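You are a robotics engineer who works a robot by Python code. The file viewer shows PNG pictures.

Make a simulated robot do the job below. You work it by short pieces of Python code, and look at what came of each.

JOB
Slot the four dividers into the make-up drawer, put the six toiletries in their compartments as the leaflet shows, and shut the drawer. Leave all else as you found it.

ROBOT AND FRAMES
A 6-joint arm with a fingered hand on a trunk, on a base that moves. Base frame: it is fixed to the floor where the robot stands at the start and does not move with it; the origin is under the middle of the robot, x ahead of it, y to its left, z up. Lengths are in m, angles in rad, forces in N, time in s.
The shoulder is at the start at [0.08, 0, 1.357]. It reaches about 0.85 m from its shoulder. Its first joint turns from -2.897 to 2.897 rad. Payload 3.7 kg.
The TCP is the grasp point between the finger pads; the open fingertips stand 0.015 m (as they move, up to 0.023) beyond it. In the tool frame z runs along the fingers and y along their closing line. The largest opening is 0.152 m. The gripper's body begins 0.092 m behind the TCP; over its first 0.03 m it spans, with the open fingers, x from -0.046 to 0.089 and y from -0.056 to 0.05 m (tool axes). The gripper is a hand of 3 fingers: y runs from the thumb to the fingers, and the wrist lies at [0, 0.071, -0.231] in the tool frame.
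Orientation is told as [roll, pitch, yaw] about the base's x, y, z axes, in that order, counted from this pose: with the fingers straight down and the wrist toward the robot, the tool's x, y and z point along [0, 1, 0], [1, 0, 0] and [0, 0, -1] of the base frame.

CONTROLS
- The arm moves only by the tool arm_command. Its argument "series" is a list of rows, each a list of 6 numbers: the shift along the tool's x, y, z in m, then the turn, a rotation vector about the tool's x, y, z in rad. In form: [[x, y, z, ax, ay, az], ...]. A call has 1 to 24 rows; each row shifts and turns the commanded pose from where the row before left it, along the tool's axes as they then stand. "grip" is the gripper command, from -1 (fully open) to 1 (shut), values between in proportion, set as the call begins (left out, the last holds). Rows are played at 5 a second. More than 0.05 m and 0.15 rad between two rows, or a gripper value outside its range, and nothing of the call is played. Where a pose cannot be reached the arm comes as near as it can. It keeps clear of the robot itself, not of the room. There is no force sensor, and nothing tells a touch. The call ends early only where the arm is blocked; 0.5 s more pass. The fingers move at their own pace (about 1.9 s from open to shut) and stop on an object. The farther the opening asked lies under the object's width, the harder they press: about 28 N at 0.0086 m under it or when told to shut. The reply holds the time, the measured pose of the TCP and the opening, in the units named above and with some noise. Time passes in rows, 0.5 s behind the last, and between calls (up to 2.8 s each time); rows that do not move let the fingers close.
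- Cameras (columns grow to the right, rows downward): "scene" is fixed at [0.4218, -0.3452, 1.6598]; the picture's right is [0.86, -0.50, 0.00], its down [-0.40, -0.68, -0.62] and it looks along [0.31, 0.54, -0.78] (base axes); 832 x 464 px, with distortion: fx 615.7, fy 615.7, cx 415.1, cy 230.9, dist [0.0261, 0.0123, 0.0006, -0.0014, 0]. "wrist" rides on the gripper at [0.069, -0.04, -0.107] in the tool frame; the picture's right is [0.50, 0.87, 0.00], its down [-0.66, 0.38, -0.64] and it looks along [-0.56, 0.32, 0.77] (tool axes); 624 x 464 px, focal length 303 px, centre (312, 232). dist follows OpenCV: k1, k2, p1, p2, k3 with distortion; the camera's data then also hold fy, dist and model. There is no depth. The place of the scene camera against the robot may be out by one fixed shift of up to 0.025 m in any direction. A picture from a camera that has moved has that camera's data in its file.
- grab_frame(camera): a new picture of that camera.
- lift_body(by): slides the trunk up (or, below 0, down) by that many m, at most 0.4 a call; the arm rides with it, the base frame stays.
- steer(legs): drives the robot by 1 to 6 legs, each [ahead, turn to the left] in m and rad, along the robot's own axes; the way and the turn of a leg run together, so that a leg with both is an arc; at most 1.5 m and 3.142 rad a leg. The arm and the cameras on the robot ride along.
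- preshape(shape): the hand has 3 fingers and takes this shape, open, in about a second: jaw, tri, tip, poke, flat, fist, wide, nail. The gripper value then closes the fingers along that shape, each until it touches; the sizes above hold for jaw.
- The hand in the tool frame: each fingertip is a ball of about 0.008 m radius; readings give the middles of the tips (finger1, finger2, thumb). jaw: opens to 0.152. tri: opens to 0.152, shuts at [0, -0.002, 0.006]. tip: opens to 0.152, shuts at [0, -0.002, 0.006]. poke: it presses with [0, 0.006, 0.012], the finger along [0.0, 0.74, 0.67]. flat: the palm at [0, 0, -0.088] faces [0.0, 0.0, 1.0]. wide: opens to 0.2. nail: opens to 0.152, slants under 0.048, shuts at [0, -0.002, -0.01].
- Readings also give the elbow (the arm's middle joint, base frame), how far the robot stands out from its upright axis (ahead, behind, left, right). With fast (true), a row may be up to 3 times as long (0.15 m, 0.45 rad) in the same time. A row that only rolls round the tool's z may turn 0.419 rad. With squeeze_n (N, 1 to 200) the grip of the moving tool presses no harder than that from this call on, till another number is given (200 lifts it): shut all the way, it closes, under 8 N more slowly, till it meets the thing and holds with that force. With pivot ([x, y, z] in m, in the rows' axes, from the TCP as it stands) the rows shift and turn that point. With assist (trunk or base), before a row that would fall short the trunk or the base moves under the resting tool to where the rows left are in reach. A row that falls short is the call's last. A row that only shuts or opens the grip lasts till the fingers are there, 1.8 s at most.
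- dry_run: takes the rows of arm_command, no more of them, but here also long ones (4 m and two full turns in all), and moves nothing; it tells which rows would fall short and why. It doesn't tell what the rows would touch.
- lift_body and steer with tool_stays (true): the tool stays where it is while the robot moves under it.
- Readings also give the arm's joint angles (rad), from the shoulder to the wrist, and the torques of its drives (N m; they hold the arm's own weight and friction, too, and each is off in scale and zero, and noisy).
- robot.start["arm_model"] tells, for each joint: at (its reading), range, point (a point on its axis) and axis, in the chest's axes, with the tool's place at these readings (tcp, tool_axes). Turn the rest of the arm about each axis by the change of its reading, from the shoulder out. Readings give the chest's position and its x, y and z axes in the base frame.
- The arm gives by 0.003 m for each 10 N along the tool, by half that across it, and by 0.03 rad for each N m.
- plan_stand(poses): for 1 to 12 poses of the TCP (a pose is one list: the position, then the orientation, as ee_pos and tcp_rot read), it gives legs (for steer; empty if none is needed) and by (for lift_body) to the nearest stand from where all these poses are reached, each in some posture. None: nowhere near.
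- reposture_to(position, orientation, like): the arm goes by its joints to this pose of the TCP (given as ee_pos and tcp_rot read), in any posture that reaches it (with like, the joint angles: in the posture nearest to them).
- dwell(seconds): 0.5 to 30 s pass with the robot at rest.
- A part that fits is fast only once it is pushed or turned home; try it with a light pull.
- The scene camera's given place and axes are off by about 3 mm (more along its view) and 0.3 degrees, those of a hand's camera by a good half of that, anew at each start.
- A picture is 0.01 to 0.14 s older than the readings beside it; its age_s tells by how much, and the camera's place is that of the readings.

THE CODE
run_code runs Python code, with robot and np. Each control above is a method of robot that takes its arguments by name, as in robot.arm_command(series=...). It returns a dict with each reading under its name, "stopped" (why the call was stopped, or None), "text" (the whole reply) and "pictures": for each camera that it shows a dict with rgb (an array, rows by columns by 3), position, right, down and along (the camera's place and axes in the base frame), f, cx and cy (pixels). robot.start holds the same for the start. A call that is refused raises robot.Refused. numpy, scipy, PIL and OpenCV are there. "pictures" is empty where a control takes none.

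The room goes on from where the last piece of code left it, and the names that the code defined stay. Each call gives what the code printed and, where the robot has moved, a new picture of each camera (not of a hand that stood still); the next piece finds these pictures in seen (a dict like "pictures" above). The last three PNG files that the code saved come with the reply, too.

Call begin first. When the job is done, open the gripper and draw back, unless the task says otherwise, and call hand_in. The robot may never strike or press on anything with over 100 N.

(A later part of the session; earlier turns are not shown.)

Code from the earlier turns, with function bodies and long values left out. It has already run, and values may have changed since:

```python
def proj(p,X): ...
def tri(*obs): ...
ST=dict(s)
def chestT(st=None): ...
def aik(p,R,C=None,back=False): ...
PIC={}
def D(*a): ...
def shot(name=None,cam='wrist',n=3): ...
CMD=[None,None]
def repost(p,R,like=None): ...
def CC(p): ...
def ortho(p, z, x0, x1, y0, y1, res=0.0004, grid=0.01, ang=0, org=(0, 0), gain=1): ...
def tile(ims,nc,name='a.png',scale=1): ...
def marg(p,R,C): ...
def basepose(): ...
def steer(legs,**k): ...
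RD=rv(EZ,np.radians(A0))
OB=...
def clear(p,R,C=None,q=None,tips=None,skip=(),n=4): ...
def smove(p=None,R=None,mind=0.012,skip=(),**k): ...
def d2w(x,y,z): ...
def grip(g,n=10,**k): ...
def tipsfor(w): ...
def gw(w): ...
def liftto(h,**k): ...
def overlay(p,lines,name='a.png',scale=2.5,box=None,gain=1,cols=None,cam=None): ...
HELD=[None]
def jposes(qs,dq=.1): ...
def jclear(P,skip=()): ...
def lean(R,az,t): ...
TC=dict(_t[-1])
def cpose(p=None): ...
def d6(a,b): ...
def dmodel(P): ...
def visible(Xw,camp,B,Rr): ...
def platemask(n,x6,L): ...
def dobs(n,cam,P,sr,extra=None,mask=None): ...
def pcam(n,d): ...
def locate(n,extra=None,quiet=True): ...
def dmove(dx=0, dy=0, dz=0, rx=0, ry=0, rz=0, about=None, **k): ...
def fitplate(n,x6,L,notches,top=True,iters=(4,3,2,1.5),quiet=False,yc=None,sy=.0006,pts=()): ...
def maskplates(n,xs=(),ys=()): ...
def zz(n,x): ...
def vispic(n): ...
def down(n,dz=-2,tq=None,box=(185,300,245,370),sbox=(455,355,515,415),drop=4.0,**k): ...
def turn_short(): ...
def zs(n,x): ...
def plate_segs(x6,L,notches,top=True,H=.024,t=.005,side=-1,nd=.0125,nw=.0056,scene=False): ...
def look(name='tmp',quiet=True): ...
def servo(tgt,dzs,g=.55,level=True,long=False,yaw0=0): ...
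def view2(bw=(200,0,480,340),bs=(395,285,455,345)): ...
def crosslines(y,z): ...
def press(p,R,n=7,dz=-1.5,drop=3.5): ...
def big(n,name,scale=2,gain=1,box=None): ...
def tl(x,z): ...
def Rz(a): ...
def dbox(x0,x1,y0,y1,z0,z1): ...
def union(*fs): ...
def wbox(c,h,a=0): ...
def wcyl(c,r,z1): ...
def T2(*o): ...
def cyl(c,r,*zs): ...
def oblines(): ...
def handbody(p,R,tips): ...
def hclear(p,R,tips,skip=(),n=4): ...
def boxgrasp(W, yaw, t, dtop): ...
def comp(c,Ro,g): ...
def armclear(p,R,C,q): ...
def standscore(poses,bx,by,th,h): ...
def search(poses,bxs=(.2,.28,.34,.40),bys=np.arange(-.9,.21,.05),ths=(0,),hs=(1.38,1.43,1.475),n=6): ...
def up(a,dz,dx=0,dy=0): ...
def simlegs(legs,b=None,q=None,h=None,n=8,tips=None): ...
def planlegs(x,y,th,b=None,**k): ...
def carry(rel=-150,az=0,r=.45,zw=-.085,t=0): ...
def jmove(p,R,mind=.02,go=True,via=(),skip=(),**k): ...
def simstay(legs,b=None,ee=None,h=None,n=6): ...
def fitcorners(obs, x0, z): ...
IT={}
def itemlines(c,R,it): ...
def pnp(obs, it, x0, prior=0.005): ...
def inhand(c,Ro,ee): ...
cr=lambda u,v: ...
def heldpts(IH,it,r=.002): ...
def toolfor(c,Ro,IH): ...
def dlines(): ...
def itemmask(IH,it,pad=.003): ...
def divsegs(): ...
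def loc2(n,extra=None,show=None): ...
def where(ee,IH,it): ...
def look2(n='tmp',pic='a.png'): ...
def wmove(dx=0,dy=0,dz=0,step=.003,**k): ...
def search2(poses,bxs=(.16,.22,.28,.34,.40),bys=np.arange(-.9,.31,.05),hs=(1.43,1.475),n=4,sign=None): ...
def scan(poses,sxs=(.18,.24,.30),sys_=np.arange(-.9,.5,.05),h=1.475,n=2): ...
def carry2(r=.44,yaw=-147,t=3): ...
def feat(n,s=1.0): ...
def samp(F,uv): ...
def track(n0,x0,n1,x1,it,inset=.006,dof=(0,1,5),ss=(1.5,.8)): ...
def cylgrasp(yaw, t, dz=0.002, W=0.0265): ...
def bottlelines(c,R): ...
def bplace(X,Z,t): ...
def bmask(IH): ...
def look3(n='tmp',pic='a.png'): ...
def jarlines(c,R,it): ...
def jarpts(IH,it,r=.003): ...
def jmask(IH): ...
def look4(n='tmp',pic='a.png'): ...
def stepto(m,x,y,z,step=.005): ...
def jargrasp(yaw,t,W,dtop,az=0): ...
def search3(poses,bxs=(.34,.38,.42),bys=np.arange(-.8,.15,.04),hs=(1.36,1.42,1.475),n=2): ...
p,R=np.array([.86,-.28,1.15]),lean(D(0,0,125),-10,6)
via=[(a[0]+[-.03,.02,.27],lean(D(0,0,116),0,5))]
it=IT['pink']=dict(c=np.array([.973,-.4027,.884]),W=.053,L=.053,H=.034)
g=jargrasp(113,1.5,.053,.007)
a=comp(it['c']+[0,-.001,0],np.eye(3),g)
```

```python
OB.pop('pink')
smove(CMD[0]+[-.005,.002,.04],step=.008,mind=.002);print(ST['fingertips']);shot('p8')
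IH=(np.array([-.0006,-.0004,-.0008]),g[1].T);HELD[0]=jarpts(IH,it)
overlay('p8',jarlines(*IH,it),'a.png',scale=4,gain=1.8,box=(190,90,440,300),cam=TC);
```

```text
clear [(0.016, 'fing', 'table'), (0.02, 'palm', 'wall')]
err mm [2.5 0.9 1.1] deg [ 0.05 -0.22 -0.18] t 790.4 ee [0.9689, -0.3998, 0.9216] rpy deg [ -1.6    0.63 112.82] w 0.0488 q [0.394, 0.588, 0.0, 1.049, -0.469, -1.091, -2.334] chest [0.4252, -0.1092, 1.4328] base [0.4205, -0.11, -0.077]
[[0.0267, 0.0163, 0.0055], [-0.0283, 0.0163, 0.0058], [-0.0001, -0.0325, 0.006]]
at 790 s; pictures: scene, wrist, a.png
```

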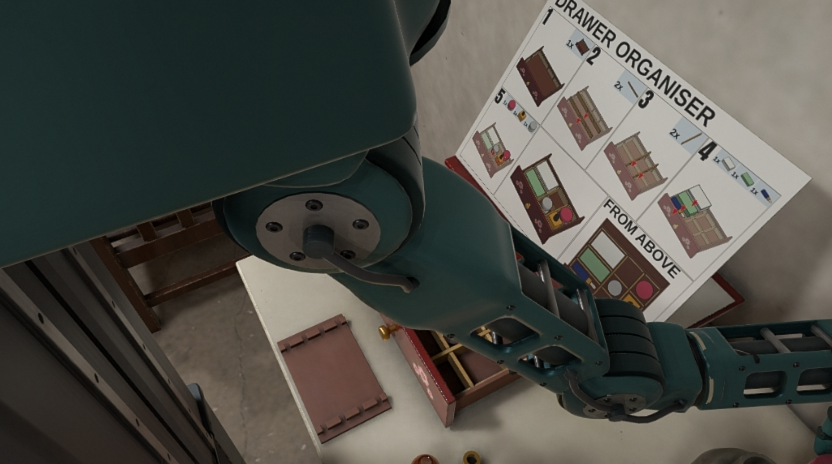

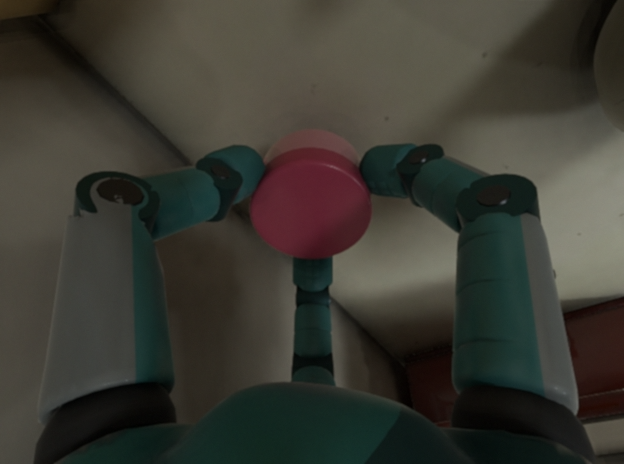

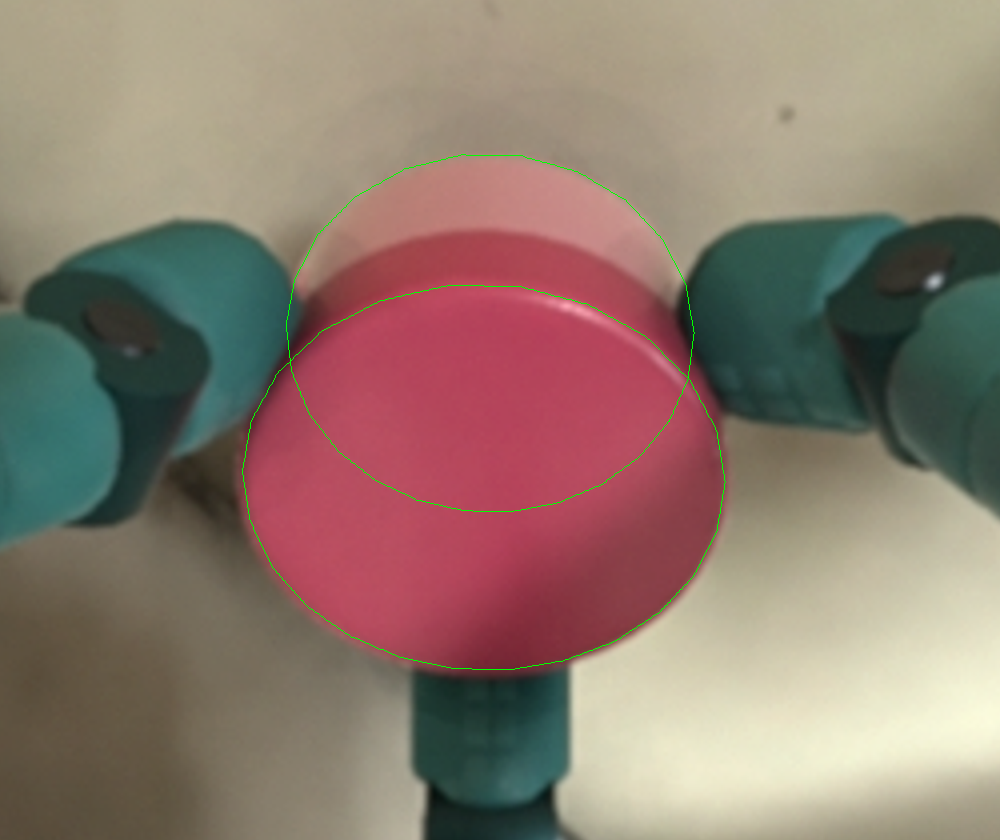

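```python
IH=(np.array([-.0007,-.0003,-.0017]),IH[1]);it['H']=.033;HELD[0]=jarpts(IH,it)
smove(CMD[0]+[-.012,.008,.12],step=.02,mind=.012)
liftto(1.474)
jmove(p+[0,0,.01],R,via=[(CMD[0]+[-.005,.005,.075],lean(D(0,0,116),0,5))],mind=.025,step=.03)
s=simstay([[-.13,0]]);print(s);assert s[0]>.05
steer([[-.13,0]],tool_stays=True)
for dy in(10,17,24):
    b=toolfor(d2w(.0465,-.0955,.9155),Rz(dy),IH);print(113+dy,hclear(*b,ST['fingertips'],n=3),hclear(*b,tipsfor(.063),n=3),standscore([b,up(b,.1)],*basepose()[:2],np.degrees(basepose()[2]),1.474))
```

```text
clear [(0.025, 'palm', 'wall'), (0.027, 'wrist', 'wall')]
err mm [-0.2 -1.3  2.9] deg [ 0.05 -0.22 -0.18] t 792.9 ee [0.9542, -0.394, 1.0434] rpy deg [ -1.6    0.63 112.82] w 0.0487 q [0.394, 0.606, 0.0, 1.487, -0.414, -1.504, -2.536] chest [0.4251, -0.1092, 1.4328] base [0.4205, -0.11, -0.077]
t 794.6 ee [0.956, -0.394, 1.0834] rpy deg [ -1.6    0.63 112.82] w 0.0486 q [0.394, 0.611, 0.0, 1.491, -0.414, -1.511, -2.539] chest [0.4248, -0.1078, 1.4705] base [0.4205, -0.11, -0.077]
q [ 0.26  0.38  0.    2.29 -0.4  -1.94 -2.78] clear [(0.041, 'palm', 'wall'), (0.044, 'wrist', 'wall'), (0.048, 'fing', 'wall')] max tilt 6
err mm [-1.2  0.1  0.4] deg [0.41 0.02 0.02] t 797.7 ee [0.8588, -0.2799, 1.1604] rpy deg [ -4.47   3.9  124.85] w 0.0492 q [0.271, 0.382, 0.0, 2.293, -0.386, -1.95, -2.784] chest [0.4247, -0.1088, 1.4707] base [0.4205, -0.11, -0.077]
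(np.float64(0.1), np.float64(0.1), {'flask': 0.067, 'column': 0.104}, array([ 0.295, -0.098, -0.081]))
t 802.2 ee [0.8587, -0.2828, 1.1604] rpy deg [ -4.58   4.01 124.73] w 0.0492 q [0.19, 0.637, 0.0, 1.754, -0.412, -1.705, -2.627] chest [0.2957, -0.0975, 1.4709] base [0.2992, -0.0978, -0.087]
base [ 0.2957 -0.0975] -4.709397407193755
123 [(4.6, 'fing', 'drawer'), (10.0, 'fing', 'div'), (17.2, 'fing', 'case')] [(1.8, 'fing', 'drawer'), (9.4, 'fing', 'div'), (15.7, 'fing', 'case')] (np.float64(1.0116827459036006), np.float64(0.25292068647590016), (0.11714285412133321, 'handle'))
130 [(6.2, 'fing', 'drawer'), (10.0, 'fing', 'div'), (12.0, 'fing', 'case')] [(2.9, 'fing', 'drawer'), (9.4, 'fing', 'div'), (10.4, 'fing', 'case')] (np.float64(1.2654033003752225), np.float64(0.31635082509380563), (0.11500251746054399, 'handle'))
137 [(7.4, 'fing', 'case'), (8.3, 'fing', 'drawer'), (10.1, 'fing', 'div')] [(4.9, 'fing', 'drawer'), (5.8, 'fing', 'case'), (9.3, 'fing', 'div')] (np.float64(1.5074369320749046), np.float64(0.37685923301872615), (0.11315336368852055, 'handle'))
at 802 s; pictures: scene, wrist
```

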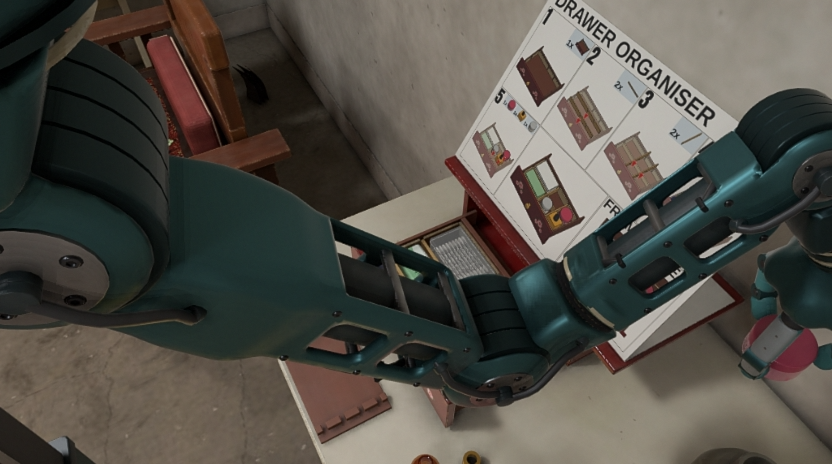

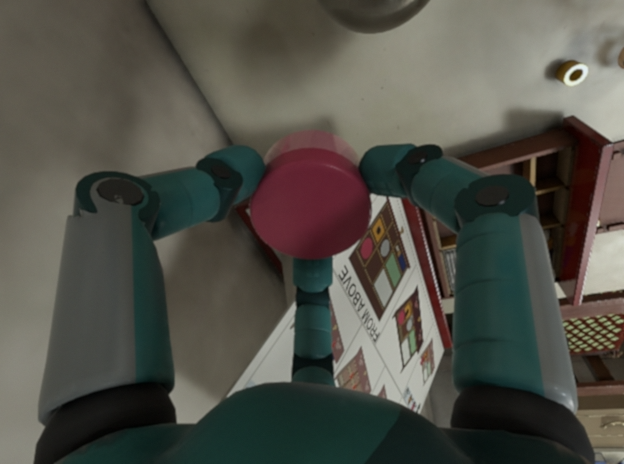

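```python
b=toolfor(d2w(.0465,-.0958,.9145),Rz(21),IH)
jmove(*up(b,.04,dx=-.002),via=[(np.array([.80,-.19,1.14]),lean(D(0,0,130),0,5)),up(b,.14,dx=-.01)],step=.03,mind=.008)
m=look4()
```

```text
q [-0.36  0.15  0.    1.71 -0.6  -1.48 -2.12] clear [(0.024, 'fing', 'case'), (0.025, 'held', 'drawer'), (0.03, 'held', 'case')] max tilt 6
err mm [-0.4 -0.3 -1.7] deg [ 0.09  0.09 -0.04] t 806.5 ee [0.7642, -0.0588, 0.9511] rpy deg [ -1.38   0.46 133.96] w 0.049 q [-0.356, 0.152, 0.0, 1.716, -0.599, -1.484, -2.122] chest [0.2955, -0.0974, 1.4709] base [0.2991, -0.0978, -0.087]
  loc n 145 rms 0.61 vis-cmd [-0.87  0.93 -2.23  0.17  0.19  0.18]
  bottom mid [ 43.5 -94.9 919.3] turn [ 0.2  0.2 23.1] tq [0.84, 9.52, -1.05, 5.27, -0.36, 0.52, 0.07]
   [(24.2, 'fing', 'case'), (39.9, 'fing', 'drawer'), (40.5, 'fing', 'leaflet')]
at 806 s; pictures: scene, wrist, a.png
```

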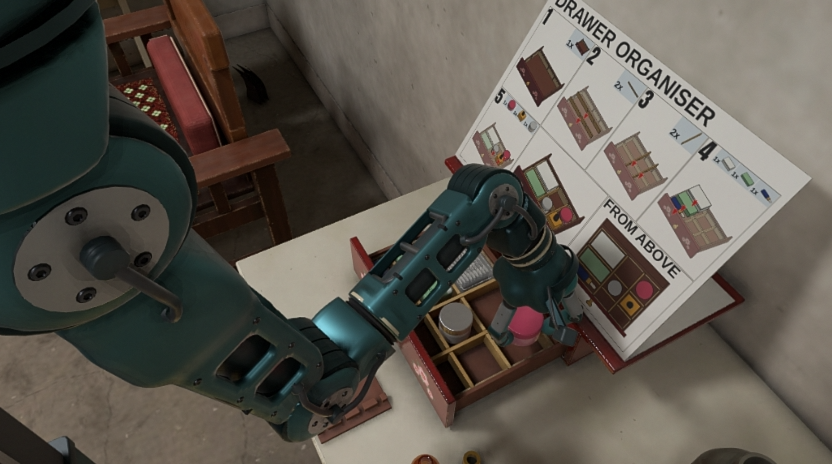

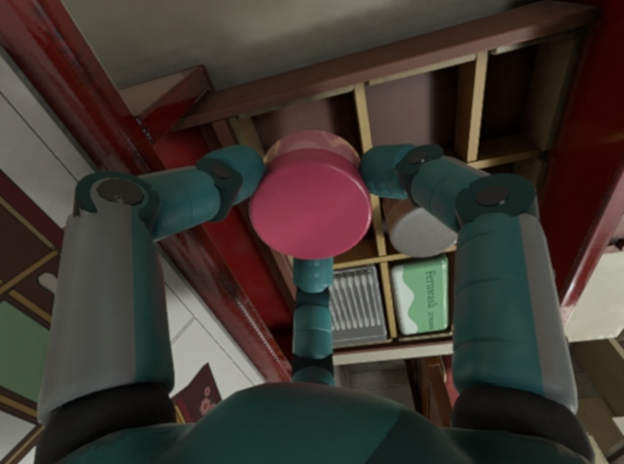

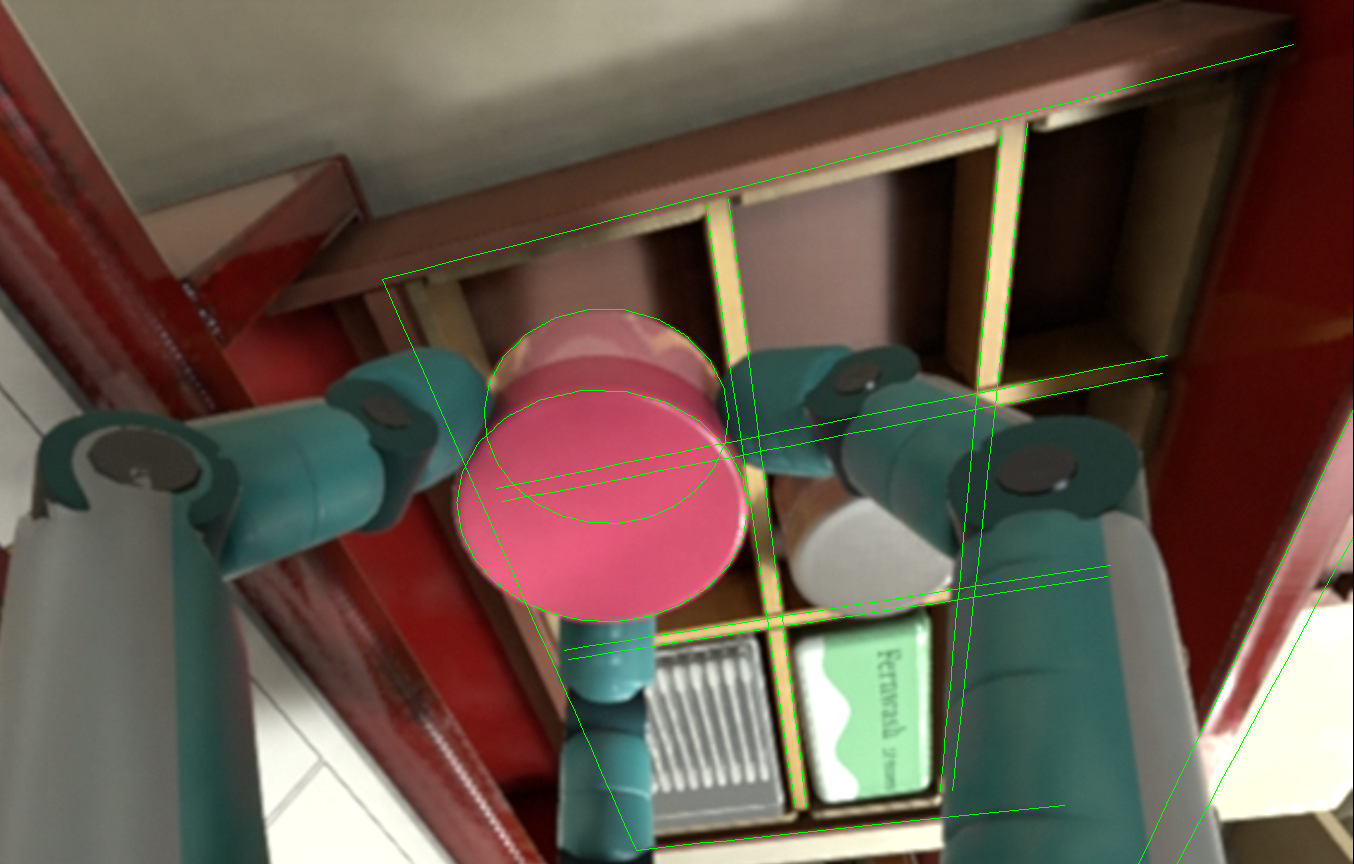

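```python
stepto(m,46,-95.8,901);m=look4(pic=None)
stepto(m,46,-95.8,891,.004);m=look4(pic=None)
stepto(m,46,-95.8,883,.003);m=look4();print(hclear(*PIC['tmp']['ee'],tipsfor(.062),n=3))
```

```text
loc n 150 rms 0.61 vis-cmd [ 0.45  0.97 -1.18  0.17  0.21  0.14]
  bottom mid [ 47.3 -95.7 902. ] turn [ 0.2  0.2 23. ] tq [1.01, 9.58, -1.28, 4.99, -0.37, 0.51, 0.04]
   [(14.8, 'fing', 'case'), (23.3, 'fing', 'drawer'), (29.7, 'fing', 'div')]
  loc n 135 rms 0.51 vis-cmd [-0.6   1.47 -1.3   0.21  0.13  0.12]
  bottom mid [ 45.  -95.3 890.9] turn [ 0.2  0.1 23. ] tq [0.92, 9.54, -1.26, 5.08, -0.37, 0.53, 0.03]
   [(13.2, 'fing', 'case'), (13.6, 'fing', 'drawer'), (18.4, 'fing', 'div')]
  loc n 124 rms 0.48 vis-cmd [-0.26  0.43 -0.71  0.17  0.19  0.13]
  bottom mid [ 46.3 -96.8 883.6] turn [ 0.2  0.2 23. ] tq [1.09, 9.54, -1.05, 5.14, -0.39, 0.48, 0.07]
   [(7.0, 'fing', 'drawer'), (9.3, 'fing', 'case'), (11.2, 'fing', 'div')]
[(4.1, 'fing', 'drawer'), (7.8, 'fing', 'case'), (10.5, 'fing', 'div')]
at 812 s; pictures: scene, wrist, a.png
```

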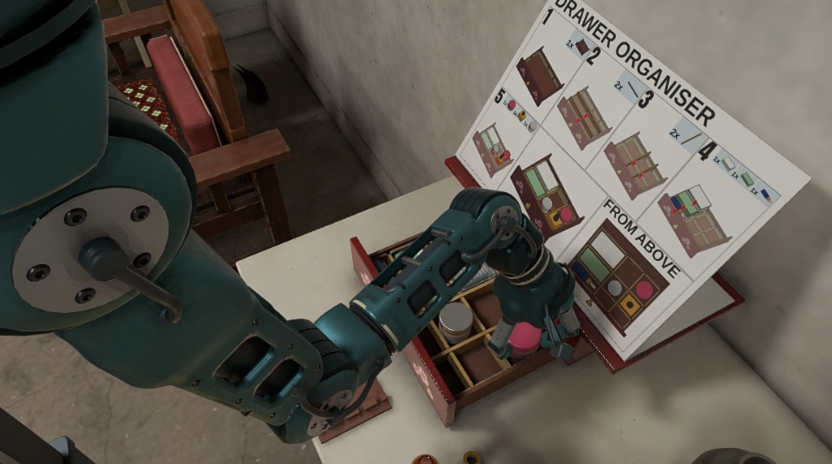

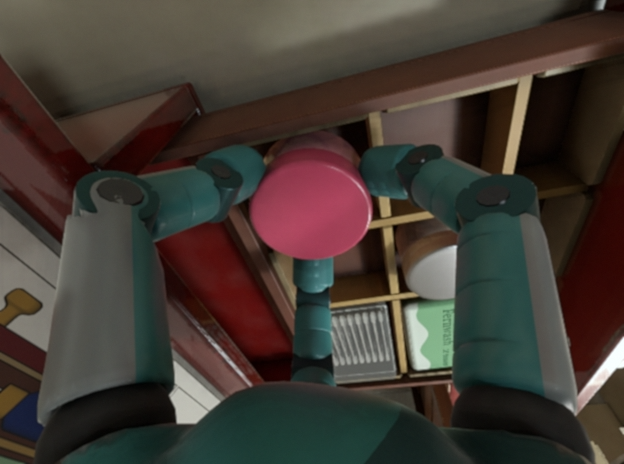

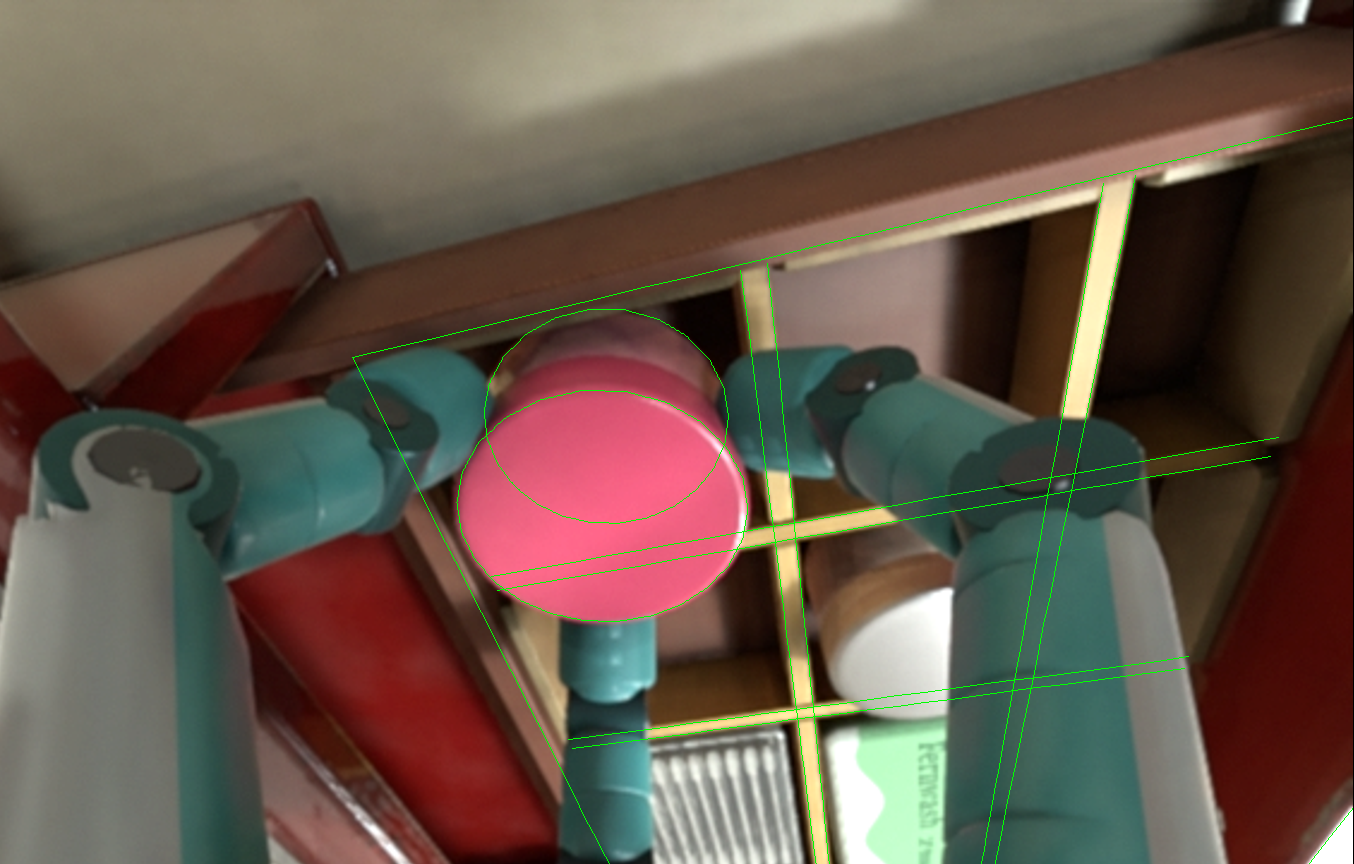

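```python
wmove(-.3,1.7,-3.2);print(ST['joint torques'])
grip(gw(.0605),6);HELD[0]=None;print(ST['joint torques'])
wmove(-1,0,20,step=.006);wmove(-6,0,45,step=.015)
OB['pink']=wcyl(d2w(.046,-.0955,.9),.0275,.899)
shot('p9');loc2('p9')
overlay(vispic('p9'),jarlines(d2w(.046,-.0955,.8985),RD,it),'a.png',scale=2.4,gain=1.5,box=(60,0,624,360));
```

```text
[1.03, 9.38, -1.22, 5.24, -0.41, 0.5, 0.04]
w 0.0598 [[0.0329, 0.0189, 0.0062], [-0.0327, 0.0192, 0.0061], [0.0002, -0.0384, 0.0063]]
[1.02, 9.07, -1.07, 4.89, -0.47, 0.41, 0.04]
  loc n 175 rms 0.70 vis-cmd [ 0.56 -0.27  2.08  0.09  0.22  0.16]
at 820 s; pictures: scene, wrist, a.png
```

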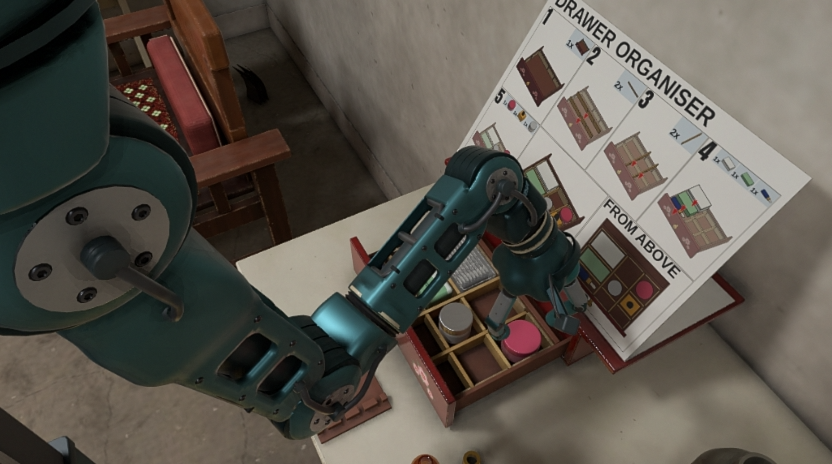

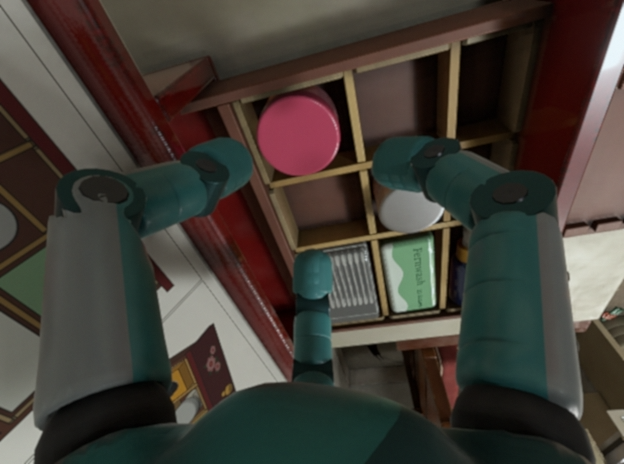

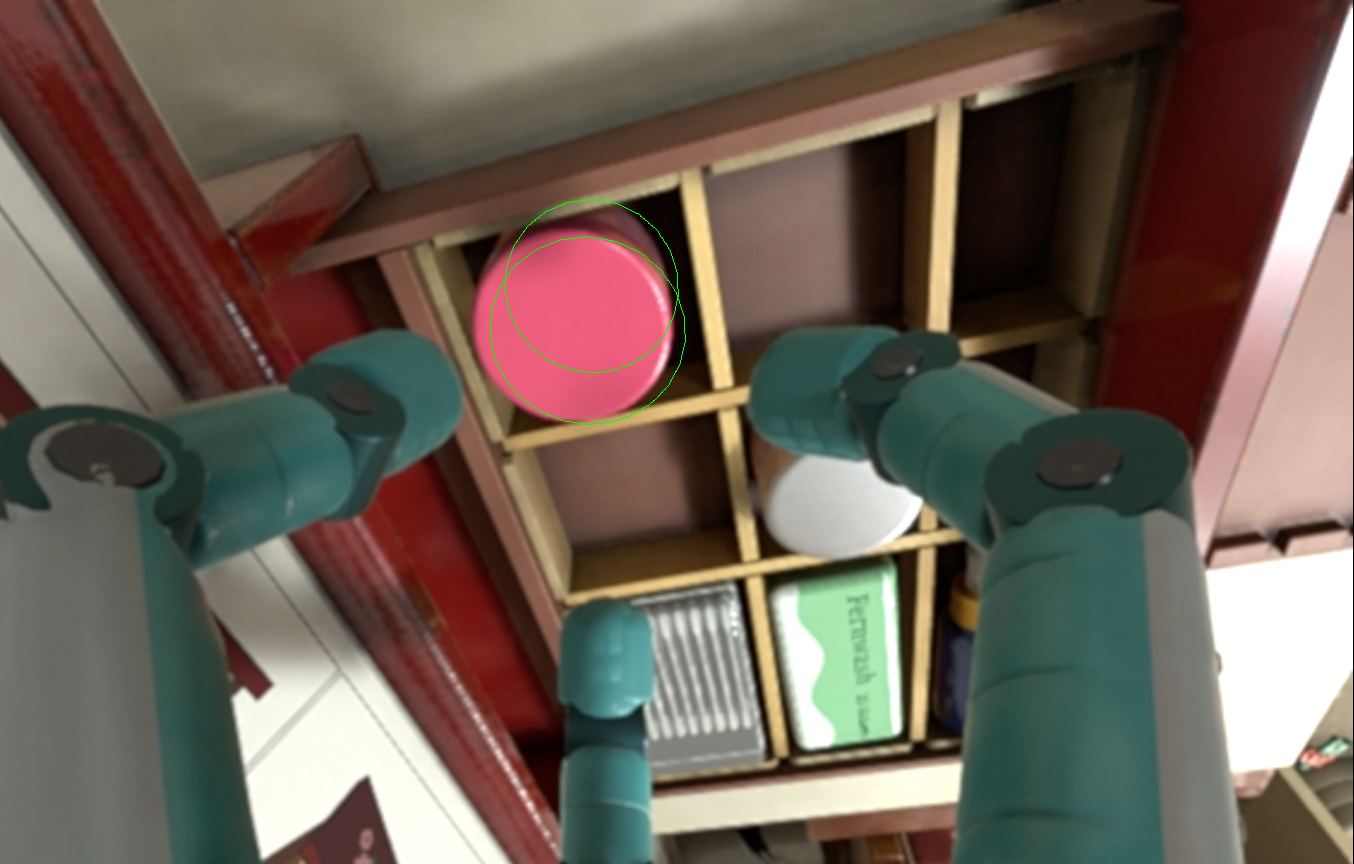

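```python
def P3(n,X,Y,z):
    c=CC(n);return (c,*proj(c,np.array([[X/1000,Y/1000,z]]))[0])
cap,e=tri(P3('g6',544.5,-433.5,.895),P3('t1',549,-439.5,.895),P3('v3',559.5,-442,.895));print(cap,e)
obs=[('t1',1,1,1,582,-432),('t1',1,-1,1,551,-472),('t1',-1,-1,1,519,-446),('t1',-1,1,1,550,-408),
('g6',1,1,1,577,-428),('g6',1,-1,1,547,-468),('g6',-1,-1,1,513,-441),('g6',-1,1,1,545,-402),('g6',1,-1,0,573,-482),('g5',1,-1,0,580,-476),('g5',1,-1,1,548,-471),
('v3',1,1,1,592,-437),('v3',1,-1,1,558,-477),('v3',-1,1,1,560,-409),('v3',-1,-1,0,519,-450)]
xs=fitcorners(obs,[.557,-.443,-39,.045,.05,.884,.85],.875)
it=IT['amber']=dict(c=np.array([xs[0],xs[1],xs[5]]),yaw=xs[2],W=.045,L=.05,H=xs[5]-.85)
OB['amber']=union(wbox(it['c']-[0,0,it['H']/2],(.0225,.025,it['H']/2),it['yaw']),wcyl(it['c'],.011,cap[2]))
for yaw in(135,150,165,180):
    a=(np.array([xs[0],xs[1],.902]),D(0,0,yaw));b=(d2w(-.018,-.096,.9175),D(0,0,yaw-1.9-it['yaw']))
    print(yaw,hclear(*a,tipsfor(.045),('amber',),3),hclear(*b,tipsfor(.035),(),3))
    print('  pick');search3([a,up(a,.1)],bxs=(.08,.14,.2,.26),bys=np.arange(-.8,-.2,.05),hs=(1.475,));print('  place');search3([b,up(b,.1)],bxs=(.08,.14,.2,.26),bys=np.arange(-.6,.1,.05),hs=(1.475,))
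    print('  both');search3([a,up(a,.1),b,up(b,.1)],bxs=(.08,.14,.2,.26),bys=np.arange(-.6,-.1,.05),hs=(1.475,))
```

```text
[ 0.5559 -0.4416  0.906 ] [0.0013 0.0017 0.0015]
[  0.5562  -0.4415 -39.0048   0.0405   0.0484   0.8856   0.8493] [-1.8 -2.4 -2.  -1.  -2.4 -0.8 -2.1 -0.2  3.5 -1.1  1.4 -0.7  2.2 -0.8  2.3 -0.2  0.8 -0.  -0.6  0.4 -2.3 -0.8 -0.5  2.6  2.3  4.2 -0.7  0.7 -0.2  0.5]
135 [(11.9, 'fing', 'flask'), (13.2, 'wrist', 'flask'), (22.1, 'palm', 'flask')] [(8.8, 'fing', 'pink'), (10.8, 'fing', 'drawer'), (14.1, 'fing', 'div')]
  pick
    sign -1 [(0.64, 0.49, 0.025, 'flask', 0.08, -0.4, 1.475), (0.64, 0.45, 0.025, 'flask', 0.08, -0.35, 1.475)]
  place
    sign 1 [(0.06, 0.01, 0.139, 'handle', 0.26, 0.05, 1.475)]
    sign -1 [(2.2, 0.56, 0.088, 'flask', 0.2, -0.3, 1.475), (1.89, 0.47, 0.078, 'handle', 0.26, -0.25, 1.475)]
  both
    sign -1 [(0.64, 0.33, 0.025, 'flask', 0.2, -0.35, 1.475), (0.64, 0.23, 0.025, 'flask', 0.14, -0.3, 1.475)]
150 [(11.0, 'fing', 'flask'), (18.6, 'wrist', 'flask'), (22.1, 'palm', 'flask')] [(8.6, 'fing', 'drawer'), (9.0, 'fing', 'pink'), (14.1, 'fing', 'div')]
  pick
    sign 1 [(0.84, 0.21, 0.036, 'flask', 0.26, -0.2, 1.475), (0.37, 0.09, 0.043, 'flask', 0.26, -0.25, 1.475)]
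    sign -1 [(1.09, 0.49, 0.043, 'flask', 0.08, -0.5, 1.475), (1.09, 0.45, 0.043, 'flask', 0.08, -0.55, 1.475)]
  place
    sign 1 [(1.12, 0.28, 0.124, 'handle', 0.26, 0.05, 1.475), (1.0, 0.25, 0.124, 'handle', 0.2, 0.05, 1.475)]
    sign -1 [(1.6, 0.4, 0.07, 'flask', 0.2, -0.35, 1.475), (1.39, 0.35, 0.057, 'flask', 0.26, -0.3, 1.475)]
  both
    sign -1 [(0.84, 0.21, 0.043, 'flask', 0.2, -0.4, 1.475), (0.63, 0.16, 0.043, 'flask', 0.26, -0.45, 1.475)]
165 [(15.8, 'fing', 'flask'), (22.1, 'palm', 'flask'), (24.1, 'wrist', 'flask')] [(7.7, 'fing', 'drawer'), (11.1, 'fing', 'pink'), (14.3, 'fing', 'div')]
  pick
    sign 1 [(1.39, 0.35, 0.057, 'flask', 0.2, -0.2, 1.475), (1.29, 0.32, 0.055, 'flask', 0.26, -0.25, 1.475)]
    sign -1 [(1.53, 0.54, 0.061, 'flask', 0.08, -0.6, 1.475), (1.53, 0.53, 0.061, 'flask', 0.08, -0.7, 1.475)]
  place
    sign 1 [(2.04, 0.51, 0.113, 'handle', 0.14, 0.05, 1.475), (2.02, 0.5, 0.113, 'handle', 0.2, 0.05, 1.475)]
    sign -1 [(0.92, 0.32, 0.037, 'flask', 0.26, -0.45, 1.475), (0.85, 0.21, 0.06, 'flask', 0.2, -0.4, 1.475)]
  both
    sign 1 [(0.48, 0.12, 0.061, 'flask', 0.08, -0.15, 1.475), (0.3, 0.08, 0.059, 'flask', 0.14, -0.15, 1.475)]
    sign -1 [(0.54, 0.13, 0.037, 'flask', 0.26, -0.45, 1.475)]
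180 [(22.1, 'palm', 'flask'), (24.1, 'wrist', 'flask'), (25.1, 'fing', 'flask')] [(7.8, 'fing', 'drawer'), (14.3, 'fing', 'div'), (15.0, 'fing', 'pink')]
  pick
    sign 1 [(1.86, 0.51, 0.074, 'flask', 0.14, -0.2, 1.475), (1.83, 0.47, 0.073, 'flask', 0.2, -0.25, 1.475)]
    sign -1 [(1.93, 0.54, 0.077, 'flask', 0.14, -0.75, 1.475), (1.93, 0.53, 0.077, 'flask', 0.14, -0.7, 1.475)]
  place
    sign 1 [(2.23, 0.56, 0.101, 'handle', 0.14, -0.05, 1.475), (2.15, 0.54, 0.105, 'handle', 0.14, 0.0, 1.475)]
    sign -1 [(0.28, 0.07, 0.028, 'flask', 0.26, -0.45, 1.475), (0.22, 0.06, 0.055, 'flask', 0.26, -0.5, 1.475)]
  both
    sign 1 [(1.43, 0.36, 0.07, 'flask', 0.14, -0.15, 1.475), (1.23, 0.31, 0.063, 'flask', 0.2, -0.15, 1.475)]
    sign -1 [(0.22, 0.06, 0.055, 'flask', 0.26, -0.5, 1.475)]
at 820 s; pictures: none, as the robot has not moved
```

```python
for yaw in(190,200,210):
    a=(np.array([xs[0],xs[1],.902]),D(0,0,yaw));b=(d2w(-.018,-.096,.9175),D(0,0,yaw-1.9-it['yaw']))
    print(yaw,hclear(*a,tipsfor(.045),('amber',),3),hclear(*b,tipsfor(.035),(),3))
    search3([a,up(a,.1),b,up(b,.1)],bxs=(.08,.11,.14,.17,.2),bys=np.arange(-.4,-.05,.03),hs=(1.475,),n=4)
```

```text
190 [(22.1, 'palm', 'flask'), (24.1, 'wrist', 'flask'), (33.0, 'fing', 'flask')] [(8.4, 'fing', 'drawer'), (14.1, 'fing', 'div'), (18.5, 'fing', 'pink')]
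    sign 1 [(1.85, 0.46, 0.075, 'flask', 0.14, -0.13, 1.475), (1.84, 0.47, 0.074, 'flask', 0.14, -0.1, 1.475), (1.81, 0.45, 0.08, 'flask', 0.14, -0.19, 1.475), (1.81, 0.45, 0.077, 'flask', 0.14, -0.16, 1.475)]
200 [(22.1, 'palm', 'flask'), (24.1, 'wrist', 'flask'), (38.0, 'fing', 'table')] [(9.6, 'fing', 'drawer'), (14.1, 'fing', 'div'), (16.1, 'fing', 'jar')]
    sign 1 [(1.56, 0.39, 0.076, 'flask', 0.14, -0.25, 1.475), (1.53, 0.38, 0.079, 'flask', 0.14, -0.1, 1.475), (1.51, 0.38, 0.081, 'flask', 0.14, -0.13, 1.475), (1.5, 0.38, 0.083, 'flask', 0.14, -0.22, 1.475)]
210 [(22.1, 'palm', 'flask'), (24.1, 'wrist', 'flask'), (38.0, 'fing', 'table')] [(11.4, 'fing', 'drawer'), (13.4, 'fing', 'jar'), (14.1, 'fing', 'div')]
    sign 1 [(1.23, 0.31, 0.053, 'flask', 0.17, -0.31, 1.475), (1.2, 0.3, 0.073, 'flask', 0.14, -0.25, 1.475), (1.15, 0.29, 0.083, 'flask', 0.14, -0.13, 1.475), (1.15, 0.29, 0.079, 'flask', 0.14, -0.22, 1.475)]
at 820 s; pictures: none, as the robot has not moved
```

```python
jmove(np.array([.74,-.02,1.10]),lean(D(0,0,145),0,3),via=[(CMD[0]+[-.015,0,.06],CMD[1])],mind=.02)
print(simlegs([[-.155,0]]))
steer([[-.155,0]])
p1,R1=carry(140,az=85,r=.44,zw=-.14);print(p1)
jmove(p1,R1,mind=.04)
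p2,R2=carry(-140,az=85,r=.44,zw=-.14)
repost(p2,R2)
```

```text
q [-0.48  0.26  0.    2.18 -0.63 -1.9  -2.5 ] clear [(0.046, 'fing', 'case'), (0.059, 'fing', 'leaflet'), (0.086, 'fing', 'pink')] max tilt 3
err mm [ 0.6 -1.3  2.8] deg [ 0.04 -0.04 -0.17] t 821.3 ee [0.7406, -0.0213, 1.1028] rpy deg [ -1.78   2.46 144.79] w 0.0608 q [-0.476, 0.271, 0.0, 2.173, -0.63, -1.897, -2.501] chest [0.2974, -0.098, 1.4707] base [0.2991, -0.0978, -0.087]
([(0.134, 'upper', 'handle'), (0.138, 'fing', 'leaflet'), (0.139, 'fore', 'handle'), (0.146, 'fing', 'front')], array([ 0.1429, -0.0853, -0.0822]))
t 823.5 ee [0.5881, -0.0073, 1.1015] rpy deg [ -1.83   2.41 145.02] w 0.0608 q [-0.476, 0.271, 0.0, 2.171, -0.63, -1.897, -2.499] chest [0.1432, -0.0847, 1.4713] base [0.1432, -0.0875, -0.078]
base [ 0.1432 -0.0847] -4.513838147574216
[0.3494 0.3886 1.1007]
q [-1.48  0.56  0.    1.66 -0.43 -1.64 -2.6 ] clear [(0.148, 'fing', 'front'), (0.177, 'fing', 'knob'), (0.184, 'fing', 'brown')] max tilt 3
err mm [-1.6  1.2 -0.1] deg [ 0.05  0.12 -0.12] t 828.4 ee [0.3478, 0.3898, 1.1006] rpy deg [  -0.11   -0.06 -139.63] w 0.0609 q [-1.484, 0.562, 0.0, 1.66, -0.426, -1.644, -2.601] chest [0.1427, -0.0846, 1.4715] base [0.1431, -0.0875, -0.078]
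err mm [-1.3  1.  -0.5] deg [-0.03  0.05  0.09] t 835.4 ee [0.258, 0.4048, 1.1005] rpy deg [ -0.06   0.   -59.42] w 0.0609 q [-1.482, 0.562, 0.0, 1.66, 0.431, -1.646, 2.602] chest [0.1426, -0.0848, 1.4714] base [0.1431, -0.0875, -0.078]
at 835 s; pictures: scene, wrist
```

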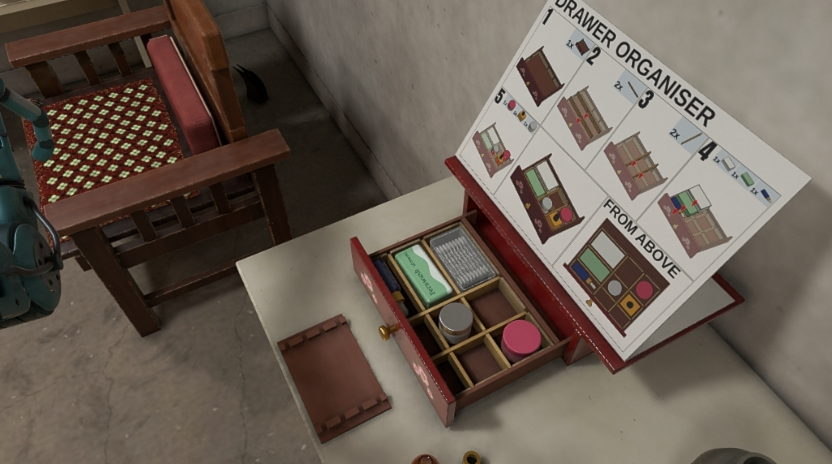

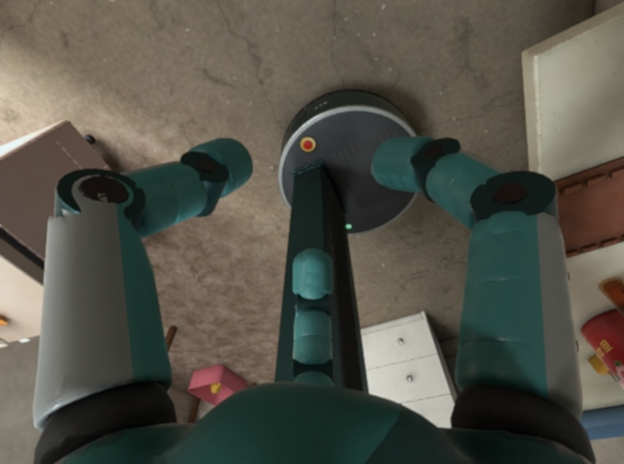

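```python
a=(np.array([xs[0],xs[1],.902]),D(0,0,193))
hi=lambda az:carry(-143,az=az,r=.47,zw=-.015,t=6)
via=[hi(20),hi(-55),(np.array([.53,-.50,1.12]),D(0,0,175)),up(a,.13,dx=-.01,dy=-.025)]
print([np.round(v[0],3) for v in via],[round(float(marg(*v,chestT())),2) for v in via+[a]])
P=jmove(*up(a,.07,dy=-.01),via=via,go=False)
print(jclear(jposes([aik(*via[0])[0][1],aik(*via[1])[0][1]],.05)))
```

```text
[array([0.741, 0.097, 1.233]), array([ 0.538, -0.544,  1.233]), array([ 0.53, -0.5 ,  1.12]), array([ 0.546, -0.467,  1.032])] [0.25, 0.25, 0.28, 0.36, 0.42]
q [ 0.88  0.51  0.    1.24  0.64 -1.47  1.98] clear [(0.044, 'fing', 'flask'), (0.044, 'palm', 'flask'), (0.052, 'wrist', 'flask')] max tilt 6
[(0.117, 'upper', 'flask'), (0.122, 'fore', 'flask'), (0.125, 'fing', 'flask'), (0.149, 'fing', 'steel')]
at 835 s; pictures: none, as the robot has not moved
```

```python
grip(gw(.05),2)
jmove(*via[3],via=via[:3],mind=.035,step=.04);shot('a1')
jmove(*up(a,.06,dy=-.008),mind=.02,step=.02);shot('a2')
def perflines(c,R,it,capz): 
    L=itemlines(c,R,it);aa=np.linspace(0,2*np.pi,17)
    for z in(0,capz):
        P=[c+R@[.0105*np.cos(t),.0105*np.sin(t),z] for t in aa];L+=list(zip(P[:-1],P[1:]))
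    return L
tile([overlay(n,perflines(it['c'],Rz(it['yaw']),it,.0205),None,scale=4.2,gain=1.4,box=(210,20,420,230)) for n in('a1','a2')],2,'a.png')
```

```text
w 0.0489 [[0.028, 0.0166, 0.0058], [-0.0283, 0.0159, 0.006], [0.0002, -0.0324, 0.0064]]
q [ 0.91  0.56  0.    1.38  0.65 -1.64  2.07] clear [(0.066, 'fing', 'flask'), (0.085, 'palm', 'flask'), (0.09, 'wrist', 'flask')] max tilt 6
err mm [-1.8  1.4 -0.5] deg [0.21 0.11 0.15] t 850.7 ee [0.5444, -0.4651, 1.0315] rpy deg [  -0.23   -0.06 -166.85] w 0.0498 q [0.913, 0.557, 0.0, 1.386, 0.649, -1.648, 2.072] chest [0.1419, -0.0857, 1.4708] base [0.1431, -0.0875, -0.078]
q [ 0.87  0.5   0.    1.22  0.64 -1.44  1.97] clear [(0.038, 'palm', 'flask'), (0.044, 'fing', 'flask'), (0.045, 'fing', 'amber')] max tilt 0
err mm [-2.1 -0.9 -1.2] deg [0.21 0.11 0.15] t 852.6 ee [0.5541, -0.4504, 0.9608] rpy deg [  -0.23   -0.06 -166.85] w 0.0498 q [0.876, 0.503, 0.0, 1.215, 0.642, -1.447, 1.965] chest [0.1419, -0.0855, 1.4708] base [0.1431, -0.0875, -0.078]
at 853 s; pictures: scene, wrist, a.png
```

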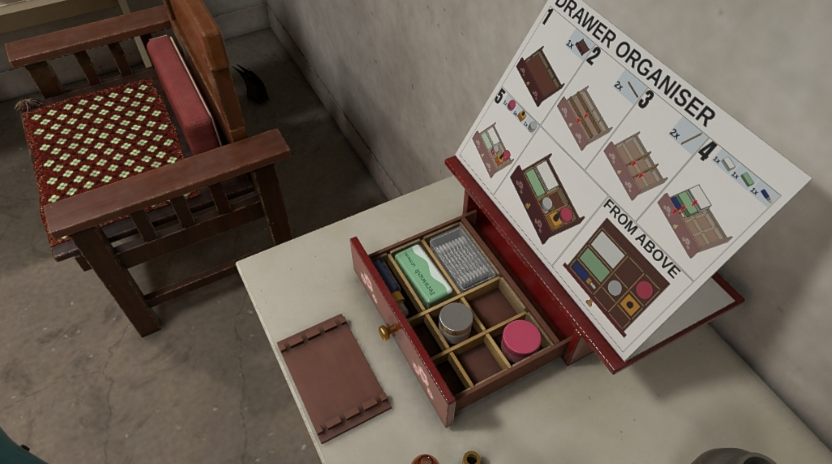

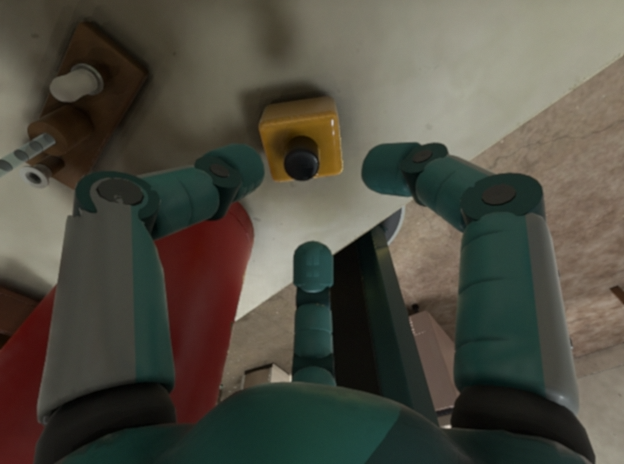

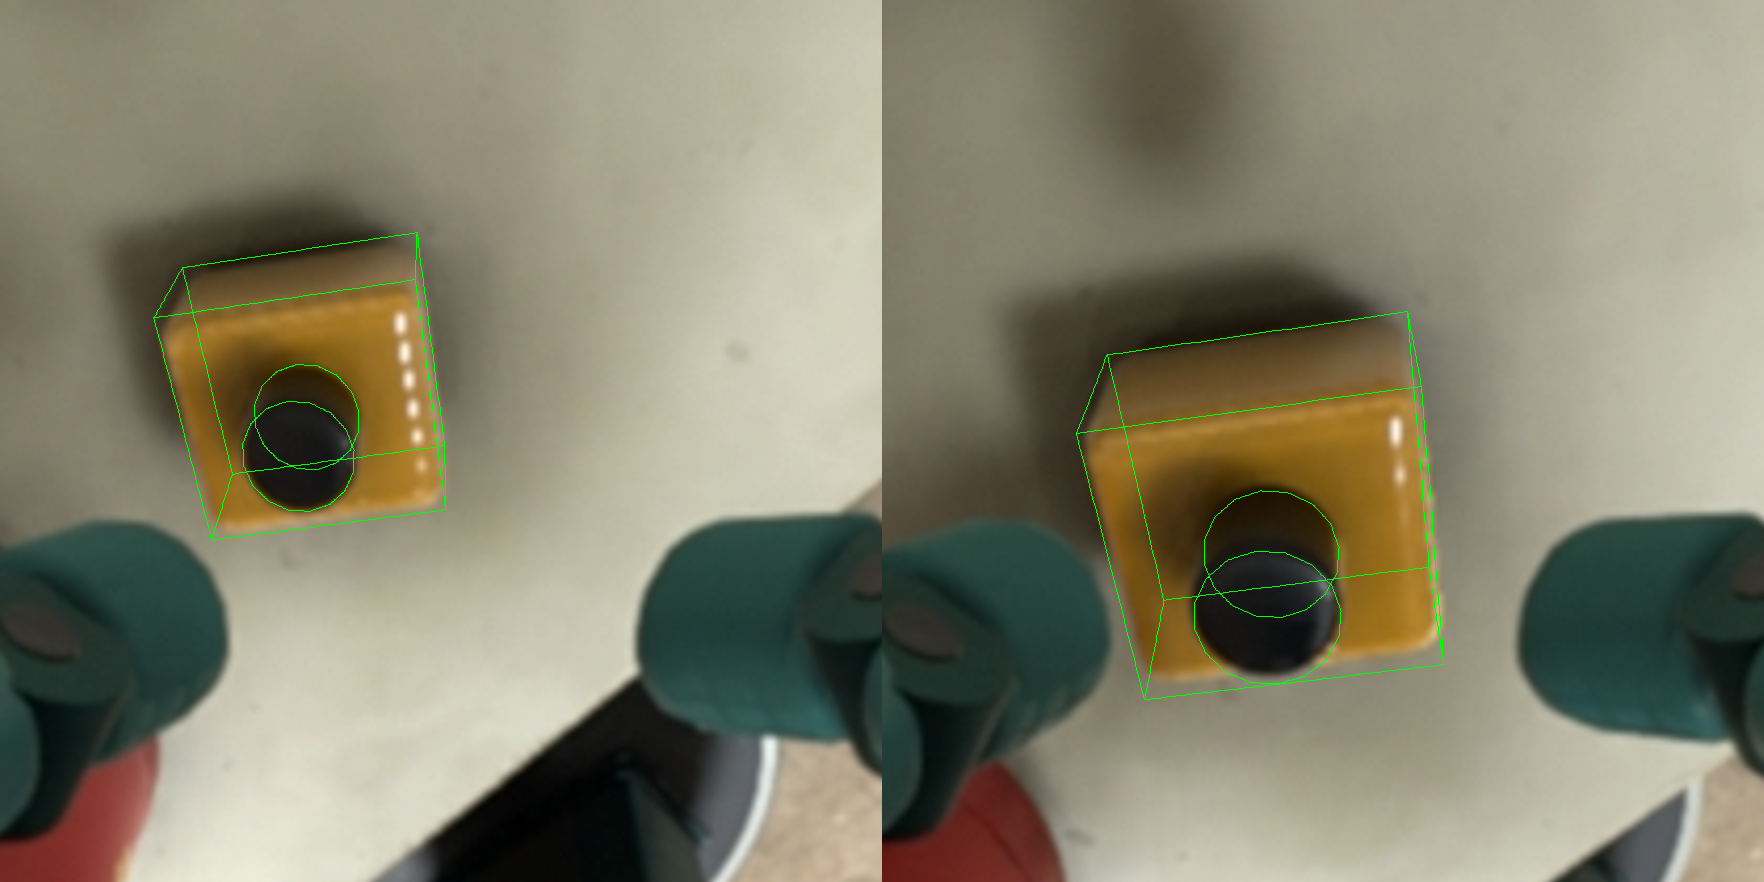

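```python
it['c']=np.array([.5564,-.4418,.885]);it['H']=.035
a=(np.array([.5564+.002,-.4418,.9035]),a[1])
smove(*up(a,.025),step=.012,mind=.004)
smove(*a,step=.006,mind=.001);print(ST['joint torques']);shot('a3')
overlay('a3',perflines(it['c'],Rz(it['yaw']),it,.02),'a.png',scale=4.2,gain=1.5,box=(190,80,440,310));
```

```text
clear [(0.019, 'fing', 'amber'), (0.022, 'palm', 'flask')]
err mm [ 0.1  0.5 -1.4] deg [0.21 0.11 0.15] t 853.9 ee [0.5585, -0.4413, 0.9271] rpy deg [  -0.23   -0.06 -166.85] w 0.0498 q [0.86, 0.494, 0.0, 1.098, 0.653, -1.335, 1.901] chest [0.1418, -0.0854, 1.4708] base [0.1431, -0.0875, -0.078]
clear [(0.004, 'fing', 'amber'), (0.022, 'palm', 'flask')]
err mm [0.3 0.1 1.1] deg [0.21 0.11 0.15] t 855.6 ee [0.5587, -0.4417, 0.9046] rpy deg [  -0.23   -0.06 -166.85] w 0.0498 q [0.86, 0.51, 0.0, 0.981, 0.67, -1.257, 1.836] chest [0.1418, -0.0854, 1.4708] base [0.1431, -0.0875, -0.078]
[0.97, 13.59, -1.16, 5.29, 0.36, 0.3, 0.06]
at 856 s; pictures: scene, wrist, a.png
```

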